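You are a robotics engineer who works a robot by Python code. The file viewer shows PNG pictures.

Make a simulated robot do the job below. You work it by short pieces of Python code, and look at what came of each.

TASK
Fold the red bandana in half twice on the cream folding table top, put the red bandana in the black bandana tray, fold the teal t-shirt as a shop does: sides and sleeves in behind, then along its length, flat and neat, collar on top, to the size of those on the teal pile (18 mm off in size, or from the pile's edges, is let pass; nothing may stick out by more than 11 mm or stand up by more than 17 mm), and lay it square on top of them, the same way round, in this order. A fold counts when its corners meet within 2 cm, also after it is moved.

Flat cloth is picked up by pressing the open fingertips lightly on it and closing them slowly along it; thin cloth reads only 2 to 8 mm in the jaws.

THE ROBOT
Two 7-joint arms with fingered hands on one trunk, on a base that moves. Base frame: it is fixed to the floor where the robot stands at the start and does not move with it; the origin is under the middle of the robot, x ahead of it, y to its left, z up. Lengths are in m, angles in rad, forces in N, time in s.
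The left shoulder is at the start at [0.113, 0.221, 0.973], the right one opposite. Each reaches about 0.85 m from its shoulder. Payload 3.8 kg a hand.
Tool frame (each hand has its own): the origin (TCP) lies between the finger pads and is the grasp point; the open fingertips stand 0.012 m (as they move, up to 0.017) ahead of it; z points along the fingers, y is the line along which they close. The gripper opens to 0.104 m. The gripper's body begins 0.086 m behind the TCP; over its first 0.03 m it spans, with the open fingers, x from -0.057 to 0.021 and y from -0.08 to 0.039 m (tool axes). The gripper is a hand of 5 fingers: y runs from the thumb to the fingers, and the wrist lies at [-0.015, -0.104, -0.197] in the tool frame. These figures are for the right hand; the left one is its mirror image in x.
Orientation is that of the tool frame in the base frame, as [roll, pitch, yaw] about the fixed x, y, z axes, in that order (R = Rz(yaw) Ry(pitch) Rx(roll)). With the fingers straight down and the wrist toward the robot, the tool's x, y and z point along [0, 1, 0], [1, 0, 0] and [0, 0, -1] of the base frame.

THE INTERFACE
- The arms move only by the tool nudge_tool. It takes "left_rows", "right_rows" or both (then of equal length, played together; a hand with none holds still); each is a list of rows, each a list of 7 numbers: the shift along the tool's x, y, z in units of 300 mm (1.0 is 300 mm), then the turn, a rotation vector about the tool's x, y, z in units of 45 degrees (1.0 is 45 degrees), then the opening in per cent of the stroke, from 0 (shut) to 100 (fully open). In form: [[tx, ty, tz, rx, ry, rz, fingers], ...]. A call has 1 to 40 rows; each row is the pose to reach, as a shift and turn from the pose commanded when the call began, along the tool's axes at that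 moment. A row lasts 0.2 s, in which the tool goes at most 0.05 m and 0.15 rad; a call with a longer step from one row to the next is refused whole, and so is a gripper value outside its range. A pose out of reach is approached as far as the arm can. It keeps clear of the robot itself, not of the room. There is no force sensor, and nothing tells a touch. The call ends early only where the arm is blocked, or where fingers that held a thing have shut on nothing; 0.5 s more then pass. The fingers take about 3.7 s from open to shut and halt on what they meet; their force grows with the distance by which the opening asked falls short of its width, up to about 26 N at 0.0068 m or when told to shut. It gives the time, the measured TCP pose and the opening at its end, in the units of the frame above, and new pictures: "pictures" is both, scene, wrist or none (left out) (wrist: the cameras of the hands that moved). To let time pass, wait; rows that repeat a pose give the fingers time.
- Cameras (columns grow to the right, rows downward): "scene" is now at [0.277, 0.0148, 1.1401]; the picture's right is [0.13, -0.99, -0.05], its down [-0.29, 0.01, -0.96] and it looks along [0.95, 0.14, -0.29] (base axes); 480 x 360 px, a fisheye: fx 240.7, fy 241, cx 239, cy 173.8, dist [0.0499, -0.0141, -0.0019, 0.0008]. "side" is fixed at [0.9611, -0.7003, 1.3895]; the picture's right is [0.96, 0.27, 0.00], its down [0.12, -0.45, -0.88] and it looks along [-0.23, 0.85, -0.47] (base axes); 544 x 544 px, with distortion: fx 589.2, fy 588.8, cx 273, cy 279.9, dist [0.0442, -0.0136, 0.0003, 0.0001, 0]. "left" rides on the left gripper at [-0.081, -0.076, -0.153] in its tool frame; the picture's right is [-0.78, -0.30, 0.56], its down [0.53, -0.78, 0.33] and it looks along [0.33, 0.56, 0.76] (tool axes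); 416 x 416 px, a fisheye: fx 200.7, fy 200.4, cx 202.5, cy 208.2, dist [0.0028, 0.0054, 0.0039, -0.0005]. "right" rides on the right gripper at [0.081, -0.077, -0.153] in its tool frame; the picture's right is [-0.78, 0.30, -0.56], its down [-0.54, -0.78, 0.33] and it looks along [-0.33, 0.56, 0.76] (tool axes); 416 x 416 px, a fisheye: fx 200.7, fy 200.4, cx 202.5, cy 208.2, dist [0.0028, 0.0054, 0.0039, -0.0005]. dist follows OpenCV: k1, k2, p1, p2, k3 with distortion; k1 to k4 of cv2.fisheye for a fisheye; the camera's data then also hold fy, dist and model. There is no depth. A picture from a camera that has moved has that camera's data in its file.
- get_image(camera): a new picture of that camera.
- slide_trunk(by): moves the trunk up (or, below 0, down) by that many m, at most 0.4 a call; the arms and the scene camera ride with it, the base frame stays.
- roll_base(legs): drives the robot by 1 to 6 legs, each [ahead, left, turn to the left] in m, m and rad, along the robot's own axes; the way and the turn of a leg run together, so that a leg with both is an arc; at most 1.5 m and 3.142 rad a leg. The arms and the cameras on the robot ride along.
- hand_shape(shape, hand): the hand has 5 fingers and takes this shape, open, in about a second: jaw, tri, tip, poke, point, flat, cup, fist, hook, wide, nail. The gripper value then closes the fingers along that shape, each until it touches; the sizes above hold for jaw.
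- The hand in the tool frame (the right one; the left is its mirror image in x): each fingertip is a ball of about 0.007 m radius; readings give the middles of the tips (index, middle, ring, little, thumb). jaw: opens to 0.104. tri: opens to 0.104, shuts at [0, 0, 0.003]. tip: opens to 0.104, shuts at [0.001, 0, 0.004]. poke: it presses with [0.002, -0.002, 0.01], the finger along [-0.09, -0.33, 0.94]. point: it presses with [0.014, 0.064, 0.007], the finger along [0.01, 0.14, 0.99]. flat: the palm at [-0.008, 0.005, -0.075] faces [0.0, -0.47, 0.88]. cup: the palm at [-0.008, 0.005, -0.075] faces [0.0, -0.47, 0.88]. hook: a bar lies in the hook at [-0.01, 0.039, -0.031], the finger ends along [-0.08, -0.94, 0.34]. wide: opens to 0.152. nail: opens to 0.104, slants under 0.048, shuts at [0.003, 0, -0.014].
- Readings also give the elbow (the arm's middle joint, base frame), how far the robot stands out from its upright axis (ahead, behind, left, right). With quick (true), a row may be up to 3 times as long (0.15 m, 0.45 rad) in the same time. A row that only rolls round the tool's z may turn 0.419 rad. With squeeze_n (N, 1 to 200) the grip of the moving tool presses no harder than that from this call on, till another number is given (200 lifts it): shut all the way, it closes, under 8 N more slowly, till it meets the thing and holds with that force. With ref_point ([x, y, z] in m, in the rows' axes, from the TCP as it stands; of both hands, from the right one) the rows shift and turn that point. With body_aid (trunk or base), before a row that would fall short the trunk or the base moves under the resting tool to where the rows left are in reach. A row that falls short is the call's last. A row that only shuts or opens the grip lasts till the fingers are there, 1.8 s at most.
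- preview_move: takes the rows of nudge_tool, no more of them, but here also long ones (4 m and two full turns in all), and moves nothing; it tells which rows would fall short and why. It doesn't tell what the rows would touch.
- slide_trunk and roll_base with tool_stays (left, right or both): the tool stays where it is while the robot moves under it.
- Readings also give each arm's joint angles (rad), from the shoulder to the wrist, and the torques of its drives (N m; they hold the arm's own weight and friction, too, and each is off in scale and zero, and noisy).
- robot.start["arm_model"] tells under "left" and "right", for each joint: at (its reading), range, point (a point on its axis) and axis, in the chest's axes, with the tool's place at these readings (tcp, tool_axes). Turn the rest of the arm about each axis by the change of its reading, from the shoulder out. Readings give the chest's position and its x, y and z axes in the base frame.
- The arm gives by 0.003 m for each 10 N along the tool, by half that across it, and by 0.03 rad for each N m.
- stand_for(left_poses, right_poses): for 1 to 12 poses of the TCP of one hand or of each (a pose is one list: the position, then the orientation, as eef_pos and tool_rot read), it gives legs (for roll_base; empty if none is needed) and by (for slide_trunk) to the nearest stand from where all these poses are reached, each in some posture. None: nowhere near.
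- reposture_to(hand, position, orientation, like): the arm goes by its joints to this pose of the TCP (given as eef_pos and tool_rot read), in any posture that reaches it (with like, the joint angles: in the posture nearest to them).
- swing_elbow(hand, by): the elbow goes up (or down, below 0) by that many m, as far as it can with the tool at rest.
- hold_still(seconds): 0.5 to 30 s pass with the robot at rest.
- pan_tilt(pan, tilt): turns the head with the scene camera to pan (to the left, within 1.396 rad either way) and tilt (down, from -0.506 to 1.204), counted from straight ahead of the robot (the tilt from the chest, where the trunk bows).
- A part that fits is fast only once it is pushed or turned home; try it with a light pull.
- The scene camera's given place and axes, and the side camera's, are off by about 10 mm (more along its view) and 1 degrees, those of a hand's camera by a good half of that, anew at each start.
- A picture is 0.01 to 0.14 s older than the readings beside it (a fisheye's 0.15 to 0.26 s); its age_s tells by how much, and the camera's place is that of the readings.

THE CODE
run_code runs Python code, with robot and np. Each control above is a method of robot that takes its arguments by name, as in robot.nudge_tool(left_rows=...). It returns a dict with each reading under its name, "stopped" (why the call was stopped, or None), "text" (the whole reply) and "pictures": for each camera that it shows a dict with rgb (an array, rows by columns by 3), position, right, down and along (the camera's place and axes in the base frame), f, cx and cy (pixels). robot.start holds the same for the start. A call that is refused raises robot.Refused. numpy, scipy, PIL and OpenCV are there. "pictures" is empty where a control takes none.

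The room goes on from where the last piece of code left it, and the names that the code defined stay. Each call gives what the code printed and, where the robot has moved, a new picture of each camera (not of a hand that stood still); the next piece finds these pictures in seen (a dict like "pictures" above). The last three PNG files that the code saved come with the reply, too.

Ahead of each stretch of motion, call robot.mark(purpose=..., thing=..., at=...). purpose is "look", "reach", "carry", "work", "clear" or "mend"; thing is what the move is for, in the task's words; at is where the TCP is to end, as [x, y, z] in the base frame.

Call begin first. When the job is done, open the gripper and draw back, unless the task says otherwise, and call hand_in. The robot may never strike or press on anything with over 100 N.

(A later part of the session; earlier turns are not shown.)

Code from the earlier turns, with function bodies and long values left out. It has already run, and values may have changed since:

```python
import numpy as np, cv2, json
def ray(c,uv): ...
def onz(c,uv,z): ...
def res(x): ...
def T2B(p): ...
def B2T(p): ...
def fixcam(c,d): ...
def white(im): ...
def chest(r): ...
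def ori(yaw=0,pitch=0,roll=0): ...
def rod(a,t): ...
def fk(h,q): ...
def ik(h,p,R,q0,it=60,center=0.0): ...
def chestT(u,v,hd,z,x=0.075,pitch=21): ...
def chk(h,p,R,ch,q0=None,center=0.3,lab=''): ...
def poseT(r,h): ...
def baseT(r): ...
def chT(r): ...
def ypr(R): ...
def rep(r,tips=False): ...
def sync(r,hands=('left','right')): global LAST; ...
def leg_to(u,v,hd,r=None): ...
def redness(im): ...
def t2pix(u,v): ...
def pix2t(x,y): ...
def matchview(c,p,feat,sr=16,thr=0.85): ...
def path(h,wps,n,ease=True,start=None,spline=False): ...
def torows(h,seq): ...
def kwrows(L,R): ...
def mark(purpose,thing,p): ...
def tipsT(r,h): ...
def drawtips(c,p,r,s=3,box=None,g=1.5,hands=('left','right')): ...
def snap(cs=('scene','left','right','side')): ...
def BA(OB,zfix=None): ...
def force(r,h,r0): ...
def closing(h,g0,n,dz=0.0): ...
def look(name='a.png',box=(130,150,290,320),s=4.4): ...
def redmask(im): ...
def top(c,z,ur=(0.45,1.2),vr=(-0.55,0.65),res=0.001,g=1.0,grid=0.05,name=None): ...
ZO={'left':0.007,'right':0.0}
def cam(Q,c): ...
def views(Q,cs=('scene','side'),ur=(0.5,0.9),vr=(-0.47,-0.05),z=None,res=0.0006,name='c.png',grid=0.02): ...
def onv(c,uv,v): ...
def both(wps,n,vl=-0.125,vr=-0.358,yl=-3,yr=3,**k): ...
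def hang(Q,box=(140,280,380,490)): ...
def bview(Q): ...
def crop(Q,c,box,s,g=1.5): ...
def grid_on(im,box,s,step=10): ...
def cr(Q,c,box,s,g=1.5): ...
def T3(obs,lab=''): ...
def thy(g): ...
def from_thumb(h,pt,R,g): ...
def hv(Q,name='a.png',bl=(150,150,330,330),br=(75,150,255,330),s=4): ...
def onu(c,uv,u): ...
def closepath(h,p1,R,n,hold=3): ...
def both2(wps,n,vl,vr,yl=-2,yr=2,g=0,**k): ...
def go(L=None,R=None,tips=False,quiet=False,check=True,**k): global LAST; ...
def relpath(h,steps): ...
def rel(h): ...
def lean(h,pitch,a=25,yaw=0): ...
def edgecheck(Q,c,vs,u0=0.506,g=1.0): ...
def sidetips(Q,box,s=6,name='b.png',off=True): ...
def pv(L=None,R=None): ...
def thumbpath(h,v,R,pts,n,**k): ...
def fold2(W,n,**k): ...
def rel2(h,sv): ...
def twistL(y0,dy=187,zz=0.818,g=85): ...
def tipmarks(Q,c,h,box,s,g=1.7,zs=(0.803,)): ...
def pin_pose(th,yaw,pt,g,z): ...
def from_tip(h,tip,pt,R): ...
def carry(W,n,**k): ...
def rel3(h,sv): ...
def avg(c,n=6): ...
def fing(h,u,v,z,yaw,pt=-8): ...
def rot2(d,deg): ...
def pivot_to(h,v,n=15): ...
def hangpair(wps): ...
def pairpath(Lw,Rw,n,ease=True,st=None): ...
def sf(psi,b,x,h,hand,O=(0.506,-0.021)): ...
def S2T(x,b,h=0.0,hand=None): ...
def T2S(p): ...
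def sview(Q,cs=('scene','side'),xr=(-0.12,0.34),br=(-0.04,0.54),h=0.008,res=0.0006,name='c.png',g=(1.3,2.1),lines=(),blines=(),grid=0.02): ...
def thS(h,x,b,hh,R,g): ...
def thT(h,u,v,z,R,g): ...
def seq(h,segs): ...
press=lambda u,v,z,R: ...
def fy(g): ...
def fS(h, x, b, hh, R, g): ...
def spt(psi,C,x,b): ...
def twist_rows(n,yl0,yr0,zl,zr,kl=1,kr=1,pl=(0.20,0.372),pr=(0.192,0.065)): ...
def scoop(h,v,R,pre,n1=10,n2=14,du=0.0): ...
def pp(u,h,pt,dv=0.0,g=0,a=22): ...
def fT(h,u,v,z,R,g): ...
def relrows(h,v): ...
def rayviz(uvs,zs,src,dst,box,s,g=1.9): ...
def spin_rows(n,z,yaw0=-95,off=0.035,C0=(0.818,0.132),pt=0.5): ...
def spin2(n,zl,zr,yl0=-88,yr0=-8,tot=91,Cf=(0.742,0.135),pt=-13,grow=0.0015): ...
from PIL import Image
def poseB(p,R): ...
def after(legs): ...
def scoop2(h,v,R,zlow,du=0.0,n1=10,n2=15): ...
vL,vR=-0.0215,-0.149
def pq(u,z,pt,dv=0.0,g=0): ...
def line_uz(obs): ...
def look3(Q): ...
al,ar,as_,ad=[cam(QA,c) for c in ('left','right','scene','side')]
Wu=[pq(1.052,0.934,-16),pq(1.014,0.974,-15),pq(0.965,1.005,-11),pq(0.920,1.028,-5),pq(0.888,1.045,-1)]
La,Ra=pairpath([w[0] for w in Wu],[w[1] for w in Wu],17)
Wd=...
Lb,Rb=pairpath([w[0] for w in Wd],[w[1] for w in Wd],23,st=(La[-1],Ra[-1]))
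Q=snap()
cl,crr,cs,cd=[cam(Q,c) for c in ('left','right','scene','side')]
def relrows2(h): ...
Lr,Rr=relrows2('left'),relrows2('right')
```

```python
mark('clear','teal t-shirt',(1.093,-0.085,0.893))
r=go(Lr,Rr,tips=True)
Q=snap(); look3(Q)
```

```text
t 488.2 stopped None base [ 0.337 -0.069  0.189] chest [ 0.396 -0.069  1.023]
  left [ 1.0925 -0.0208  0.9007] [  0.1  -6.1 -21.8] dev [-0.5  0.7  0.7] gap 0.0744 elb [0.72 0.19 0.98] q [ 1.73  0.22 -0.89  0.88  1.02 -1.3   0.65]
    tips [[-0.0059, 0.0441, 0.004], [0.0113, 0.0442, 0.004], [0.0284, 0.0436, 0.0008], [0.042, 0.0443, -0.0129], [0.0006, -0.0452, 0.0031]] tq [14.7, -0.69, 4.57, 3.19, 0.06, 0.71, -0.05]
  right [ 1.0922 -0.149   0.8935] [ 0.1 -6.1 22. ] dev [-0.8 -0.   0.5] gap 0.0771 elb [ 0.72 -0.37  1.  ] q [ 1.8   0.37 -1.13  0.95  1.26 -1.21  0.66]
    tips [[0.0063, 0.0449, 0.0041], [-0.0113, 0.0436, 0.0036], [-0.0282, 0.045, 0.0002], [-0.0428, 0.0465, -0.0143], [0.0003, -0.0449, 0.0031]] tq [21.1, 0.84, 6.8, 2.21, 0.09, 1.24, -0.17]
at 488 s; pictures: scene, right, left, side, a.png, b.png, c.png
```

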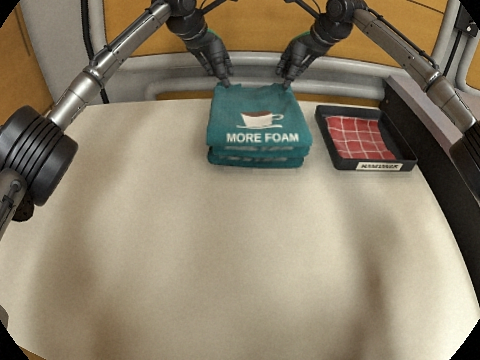

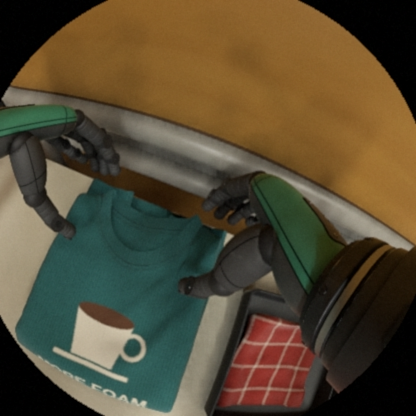

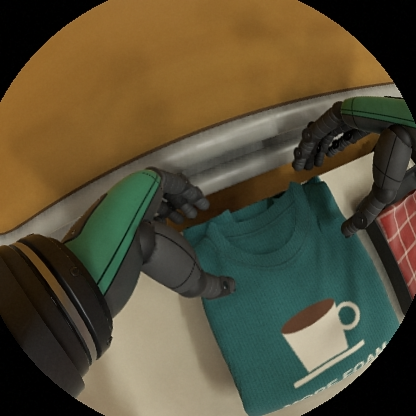

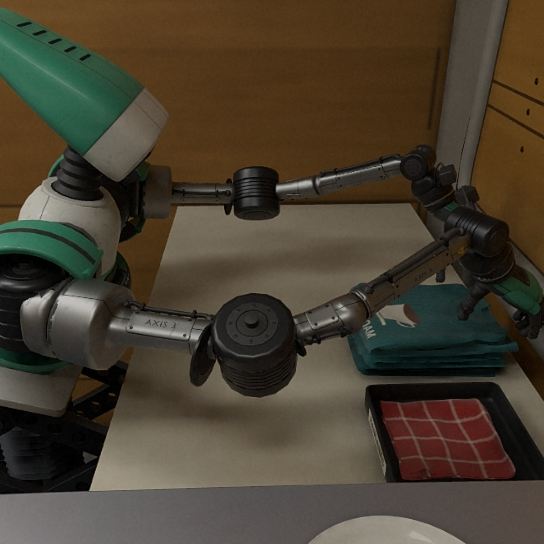

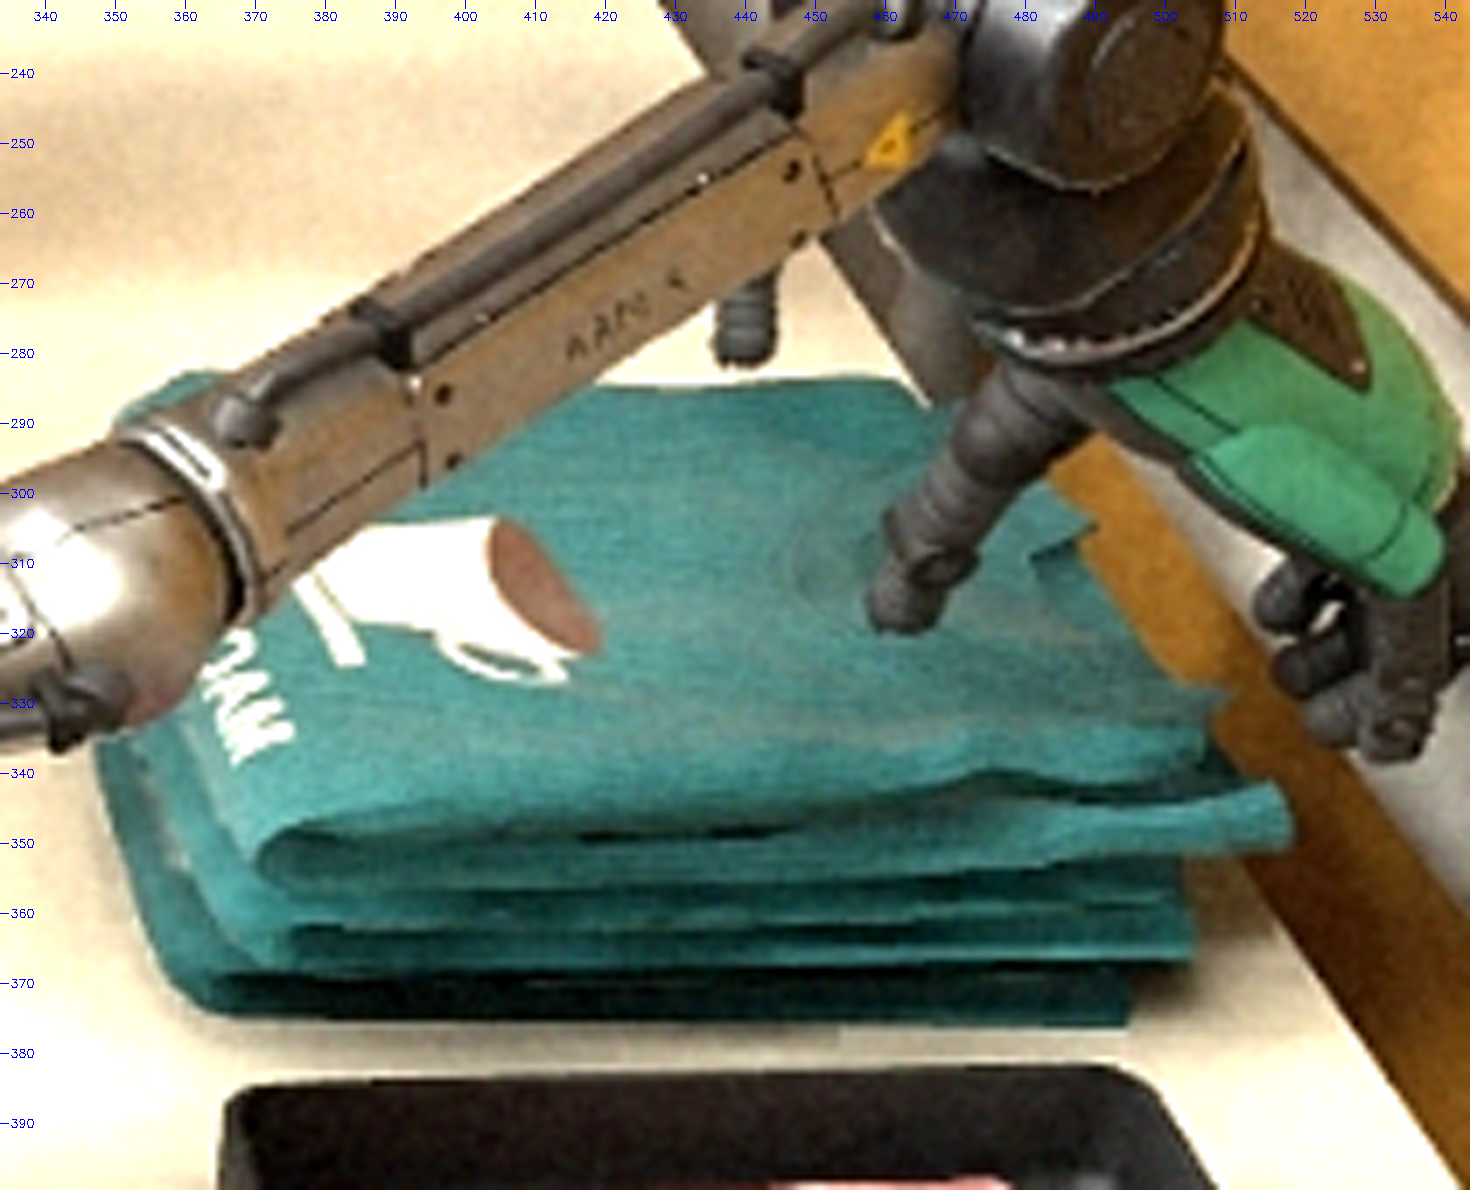

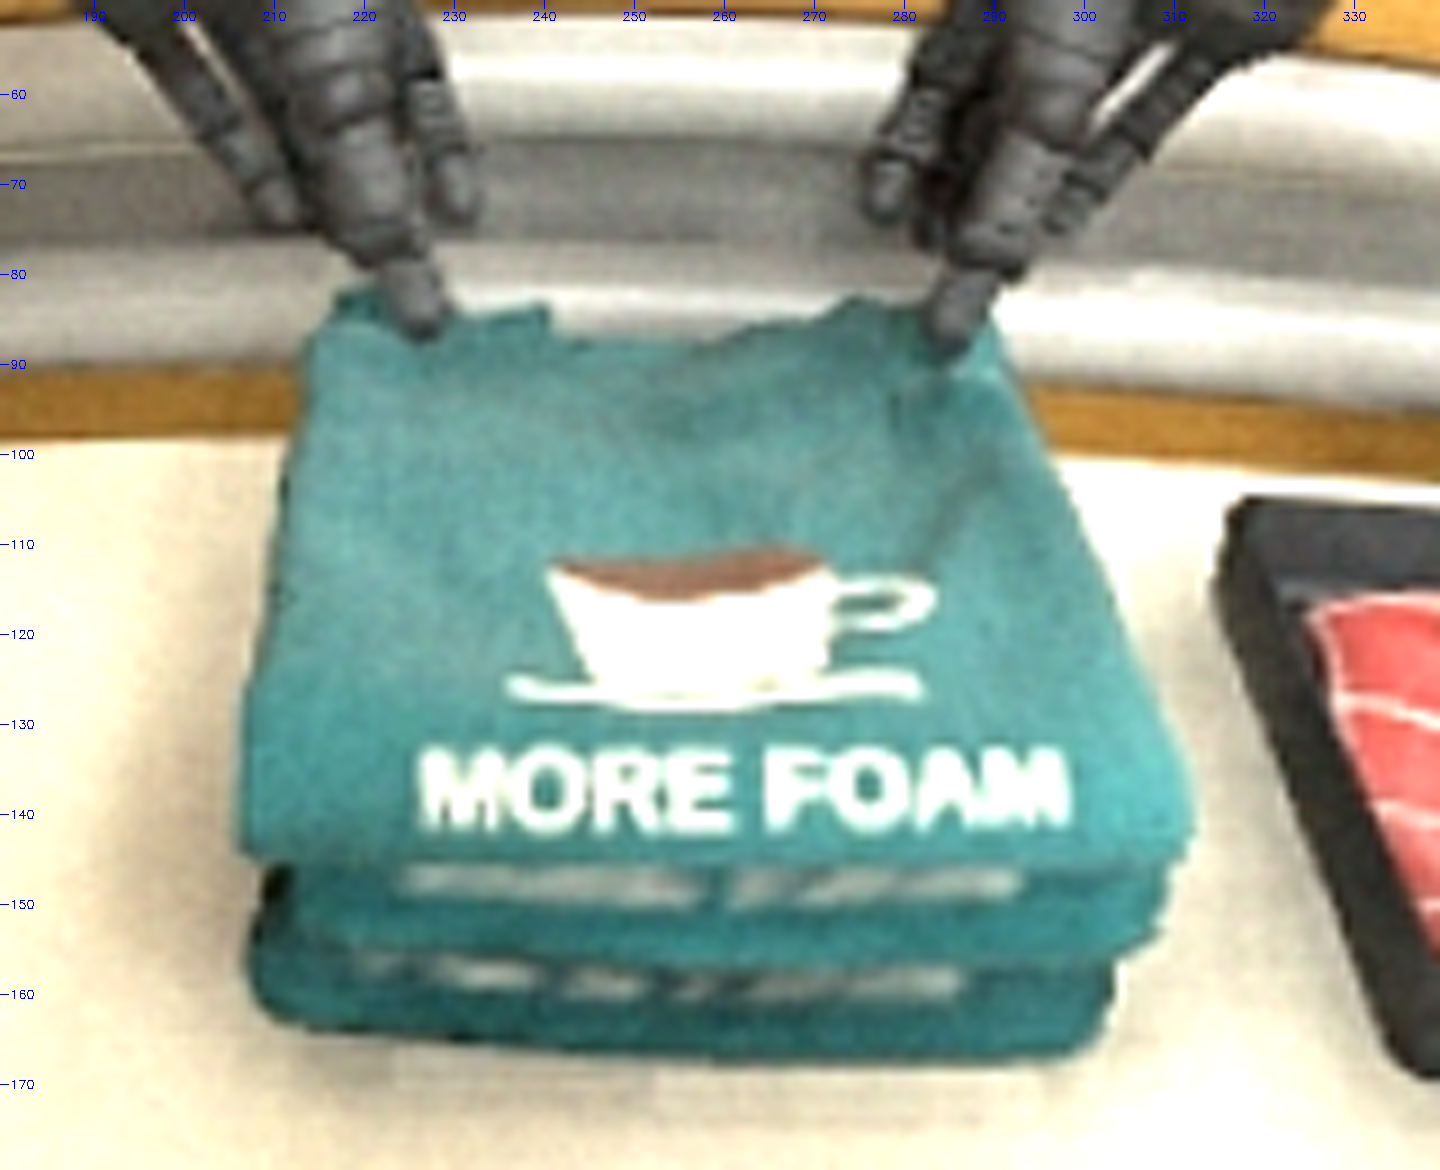

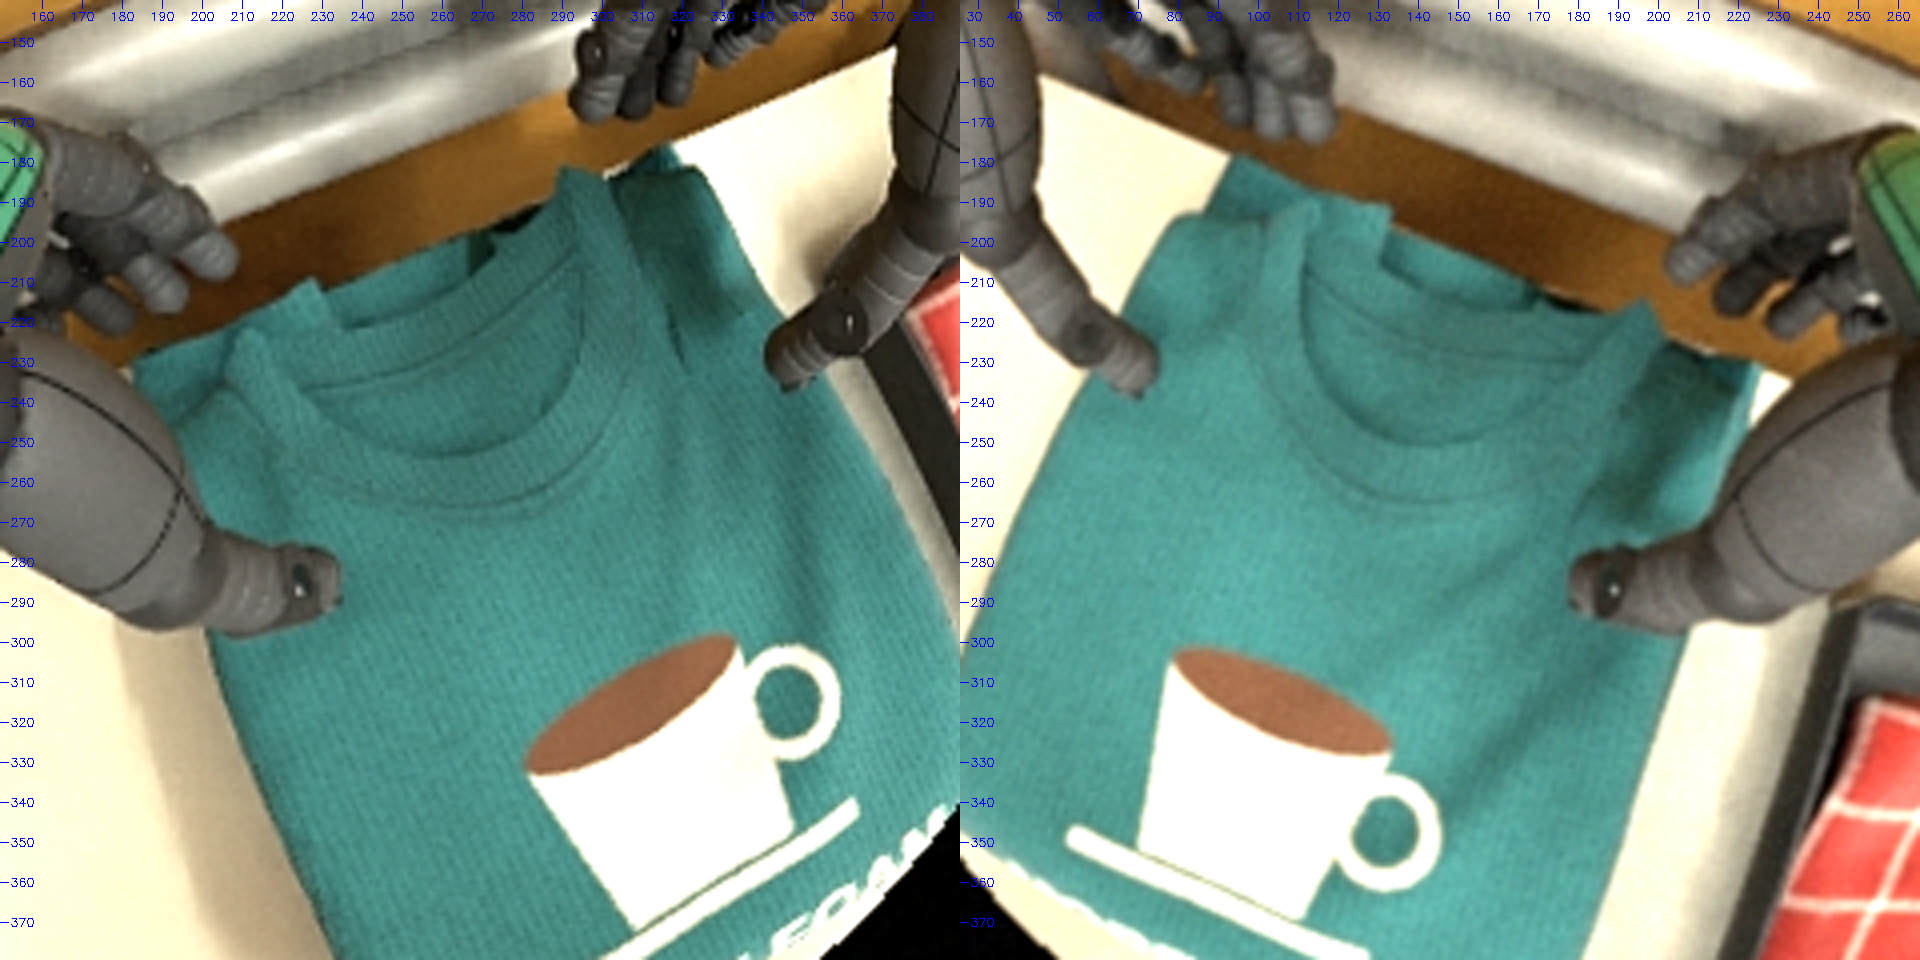

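```python
QR=Q
Qz={c:dict(Q[c]) for c in Q}
def av(c,n=6):
    a=avg(c,n); return a['rgb'] if isinstance(a,dict) else a
for c in Q: Qz[c]['rgb']=av(c)
Image.fromarray(np.hstack([cr(Qz,'left',(175,165,335,265),6,2.4),cr(Qz,'right',(70,165,230,265),6,2.6)])).save('a.png')
Image.fromarray(cr(Qz,'side',(440,270,544,385),12,3.2)).save('b.png')
Image.fromarray(cr(Qz,'scene',(200,70,320,175),12,1.8)).save('c.png')
```

```text
at 488 s; pictures: a.png, b.png, c.png
```

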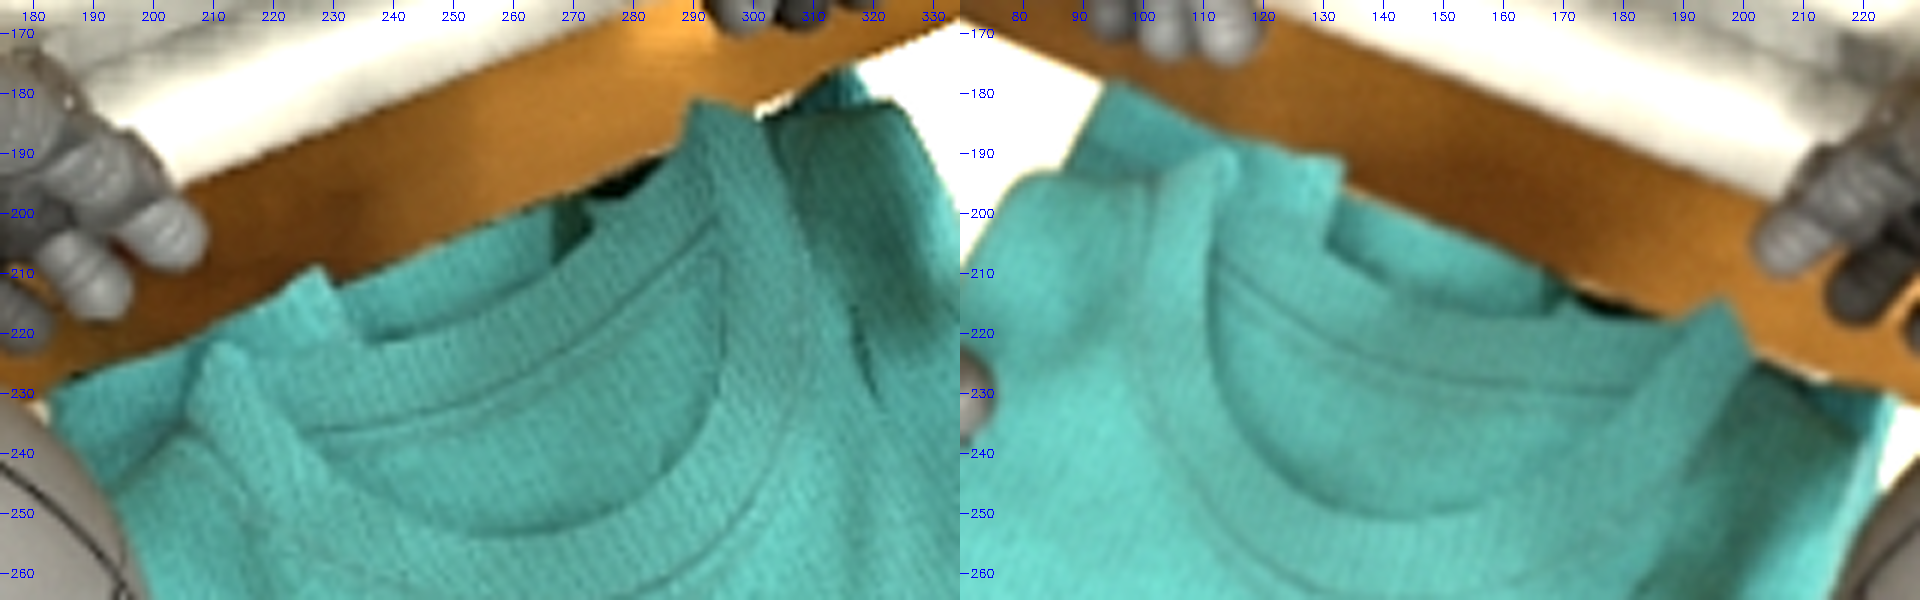

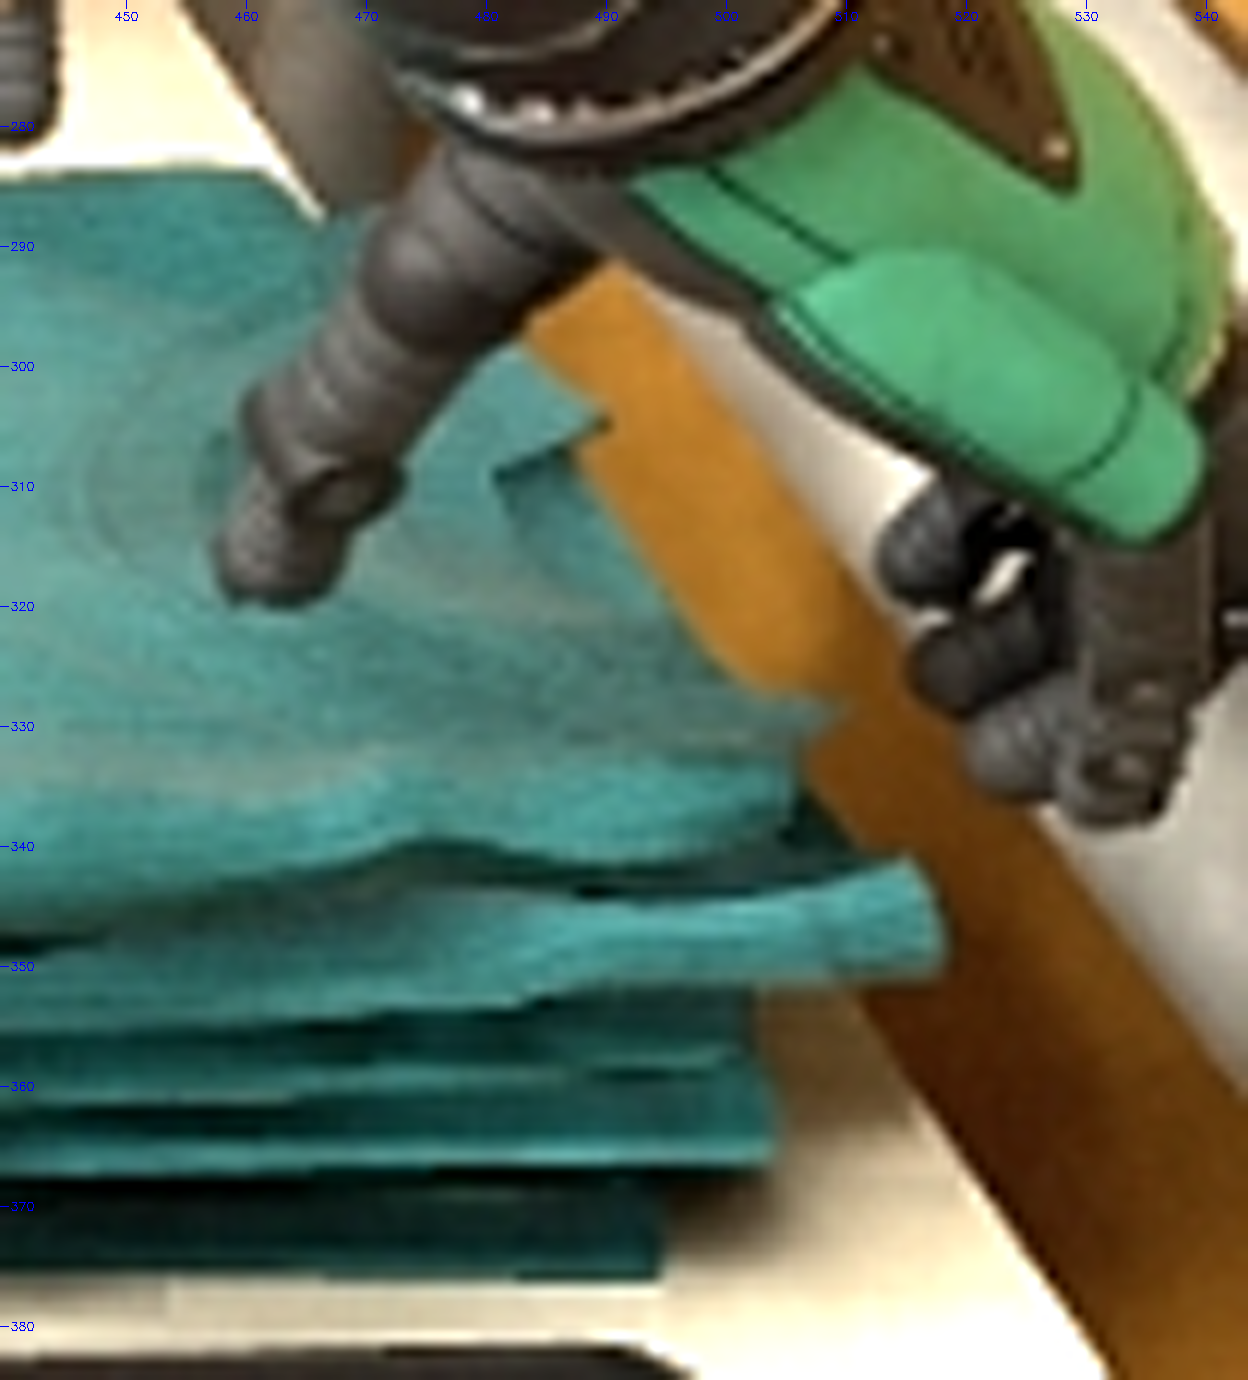

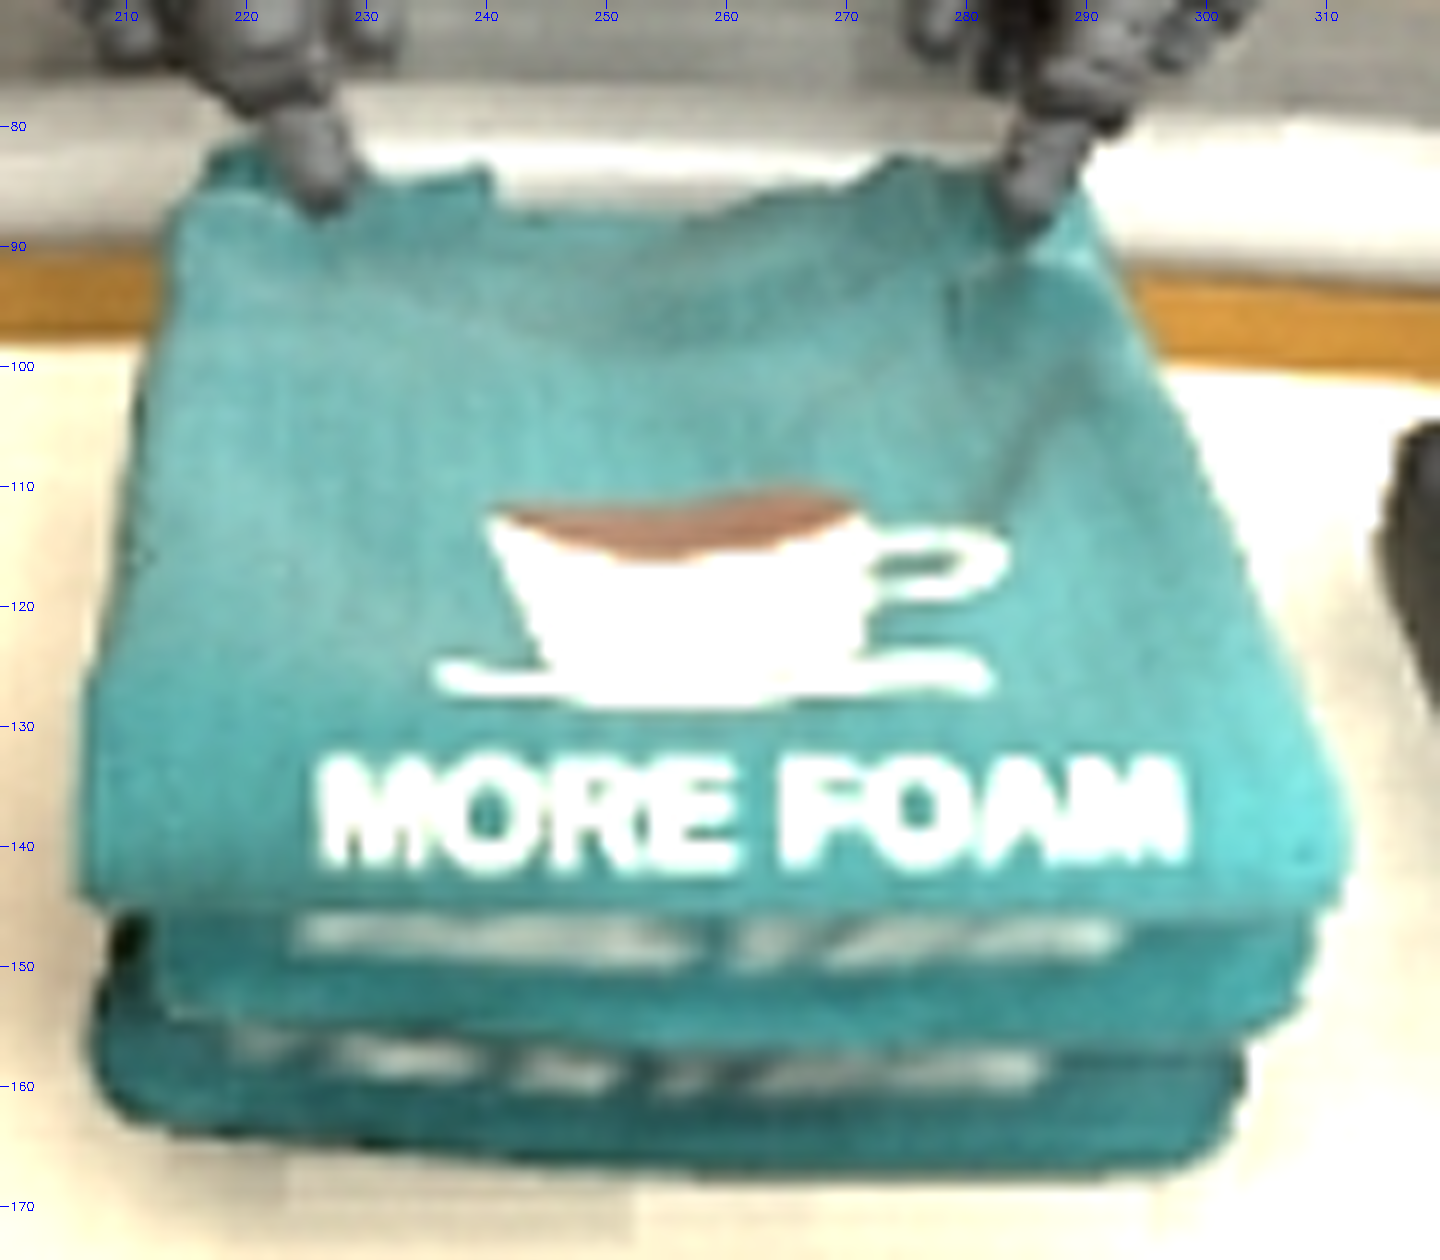

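```python
cl,crr,cs,cd=[cam(Q,c) for c in ('left','right','scene','side')]
T3([(cl,(290,181)),(crr,(197,214)),(cd,(510,328))],'R collar tip')
T3([(cl,(290,181)),(crr,(197,214))],'R collar tip hands')
T3([(cl,(210.5,221)),(crr,(113.5,189))],'L collar tip')
T3([(cl,(227.5,208.7)),(crr,(133.5,190.5)),(cd,(490,305)),(cs,(240,83))],'L tab')
T3([(cl,(227.5,208.7)),(crr,(133.5,190.5))],'L tab hands')
T3([(cl,(315.5,175)),(crr,(224,230)),(cd,(516,341.5))],'R hem top')
T3([(cl,(315.5,175)),(crr,(224,230))],'R hem top hands')
T3([(cl,(182.5,230)),(crr,(94.5,177.5)),(cs,(217.5,82))],'L hem')
T3([(cl,(182.5,230)),(crr,(94.5,177.5))],'L hem hands')
T3([(cl,(324,182)),(crr,(218.5,238)),(cd,(505.5,335))],'R shoulder')
T3([(crr,(79,194)),(cs,(214,86.5)),(cd,(461.5,284))],'L shoulder')
T3([(cl,(266.5,198)),(crr,(166,209))],'R panel hem corner')
T3([(cs,(311.5,144)),(cd,(370,352))],'my R spine')
for uv in [(206.5,144),(232,145),(260,145),(290,145.5),(310,145.5)]: print('mine',uv,B2T(onz(cs,uv,0.850)).round(4))
T3([(cl,(281,332)),(crr,(78,303)),(cs,(240.5,112.3))],'cup L'); T3([(cl,(334,300)),(crr,(133,326)),(cs,(271.5,112)),(cd,(419,322))],'cup R')
for uv in [(518,350),(516,341.5),(504,366),(501,358),(494,376)]: print(uv,np.round(onv(cd,uv,-0.18),4))
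```

```text
R collar tip [ 1.1328 -0.1357  0.8644] [array([-0.4, -0.8]), array([ 0.5, -0.5]), array([-1.2,  0.3])]
R collar tip hands [ 1.1315 -0.1353  0.8649] [array([-0. , -0.1]), array([-0. ,  0.1])]
L collar tip [ 1.121  -0.0285  0.8672] [array([0.2, 0.5]), array([ 0.2, -0.5])]
L tab [ 1.1329 -0.05    0.8579] [array([-1.8,  0.1]), array([0.4, 0.2]), array([-0.7,  0.2]), array([ 0.7, -0.3])]
L tab hands [ 1.1299 -0.0516  0.8635] [array([-0.1, -0.3]), array([-0.1,  0.3])]
R hem top [ 1.1274 -0.1729  0.8628] [array([-0.2, -0.6]), array([ 0.7, -1. ]), array([-1.6,  0.4])]
R hem top hands [ 1.126  -0.1723  0.8631] [array([0.1, 0.2]), array([ 0.1, -0.2])]
L hem [1.1262 0.0069 0.8632] [array([-1.3,  0.1]), array([-0. ,  0.3]), array([0.5, 0. ])]
L hem hands [1.1246 0.0047 0.8669] [array([-0.1, -0.3]), array([-0.1,  0.3])]
R shoulder [ 1.1105 -0.169   0.8736] [array([-1.2, -0.5]), array([ 1.7, -0.2]), array([-1.5, -0.1])]
L shoulder [1.0995 0.0135 0.865 ] [array([ 0.4, -2.2]), array([ 0.3, -0.4]), array([-1.8,  1. ])]
R panel hem corner [ 1.1239 -0.0987  0.8625] [array([-0. , -0.1]), array([-0. ,  0.1])]
my R spine [ 0.8977 -0.1831  0.854 ] [array([-0.1, -0.4]), array([-0.3,  0.3])]
mine (206.5, 144) [0.8963 0.0085 0.85  ]
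mine (232, 145) [ 0.8939 -0.0379  0.85  ]
mine (260, 145) [ 0.895  -0.0882  0.85  ]
mine (290, 145.5) [ 0.8954 -0.143   0.85  ]
mine (310, 145.5) [ 0.897  -0.1811  0.85  ]
cup L [ 0.9826 -0.0523  0.8637] [array([-1.3,  1. ]), array([1. , 0.4]), array([ 0.2, -0.3])]
cup R [ 0.9882 -0.1159  0.8648] [array([-1.1,  0.2]), array([ 0.8, -0.6]), array([ 0.2, -1.3]), array([-1.7,  0.9])]
(518, 350) [ 1.1322 -0.18    0.8523]
(516, 341.5) [ 1.1259 -0.18    0.8684]
(504, 366) [ 1.1157 -0.18    0.8217]
(501, 358) [ 1.1081 -0.18    0.8374]
(494, 376) [ 1.1031 -0.18    0.8022]
at 488 s; pictures: none, as the robot has not moved
```

```python
def pushrows(h):
    v,u0,u1,z=(-0.008,1.141,1.115,0.860) if h=='left' else (-0.162,1.145,1.120,0.861)
    R=lean(h,-12,22)
    return seq(h,[([fT(h,u0,v,0.884,R,100)],6,False),([fT(h,u0,v,z,R,100)],4,True),([fT(h,u1,v,z,R,100)],8,True)])
Lr,Rr=pushrows('left'),pushrows('right')
mark('mend','teal t-shirt',Rr[-1][0])
r=go(Lr,Rr,tips=True)
Q=snap(); look3(Q)
```

```text
t 492.3 stopped None base [ 0.337 -0.069  0.189] chest [ 0.396 -0.069  1.024]
  left [ 1.0578 -0.0063  0.8833] [  0.1 -11.8 -21.9] dev [-0.3  0.2  0.4] gap 0.1036 elb [0.71 0.22 0.97] q [ 1.66  0.3  -0.87  1.04  1.05 -1.41  0.71]
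    tips [[-0.0065, 0.058, 0.0035], [0.0111, 0.0591, 0.0046], [0.028, 0.0584, -0.0004], [0.0433, 0.0572, -0.0187], [-0.0008, -0.0602, 0.0017]] tq [13.85, 0.35, 5.31, 3.4, 0.12, 0.53, 0.01]
  right [ 1.0628 -0.1629  0.8775] [  0.  -11.9  22.1] dev [-0.2  0.6  0.6] gap 0.1038 elb [ 0.71 -0.39  0.99] q [ 1.77  0.45 -1.14  1.04  1.32 -1.28  0.7 ]
    tips [[0.0076, 0.0599, 0.003], [-0.0112, 0.0587, 0.0045], [-0.0281, 0.0585, -0.0003], [-0.0428, 0.0568, -0.0197], [-0.0011, -0.0597, 0.0017]] tq [20.93, 0.49, 7.34, 2.06, 0.18, 0.97, -0.19]
at 493 s; pictures: scene, right, left, side, a.png, b.png, c.png
```

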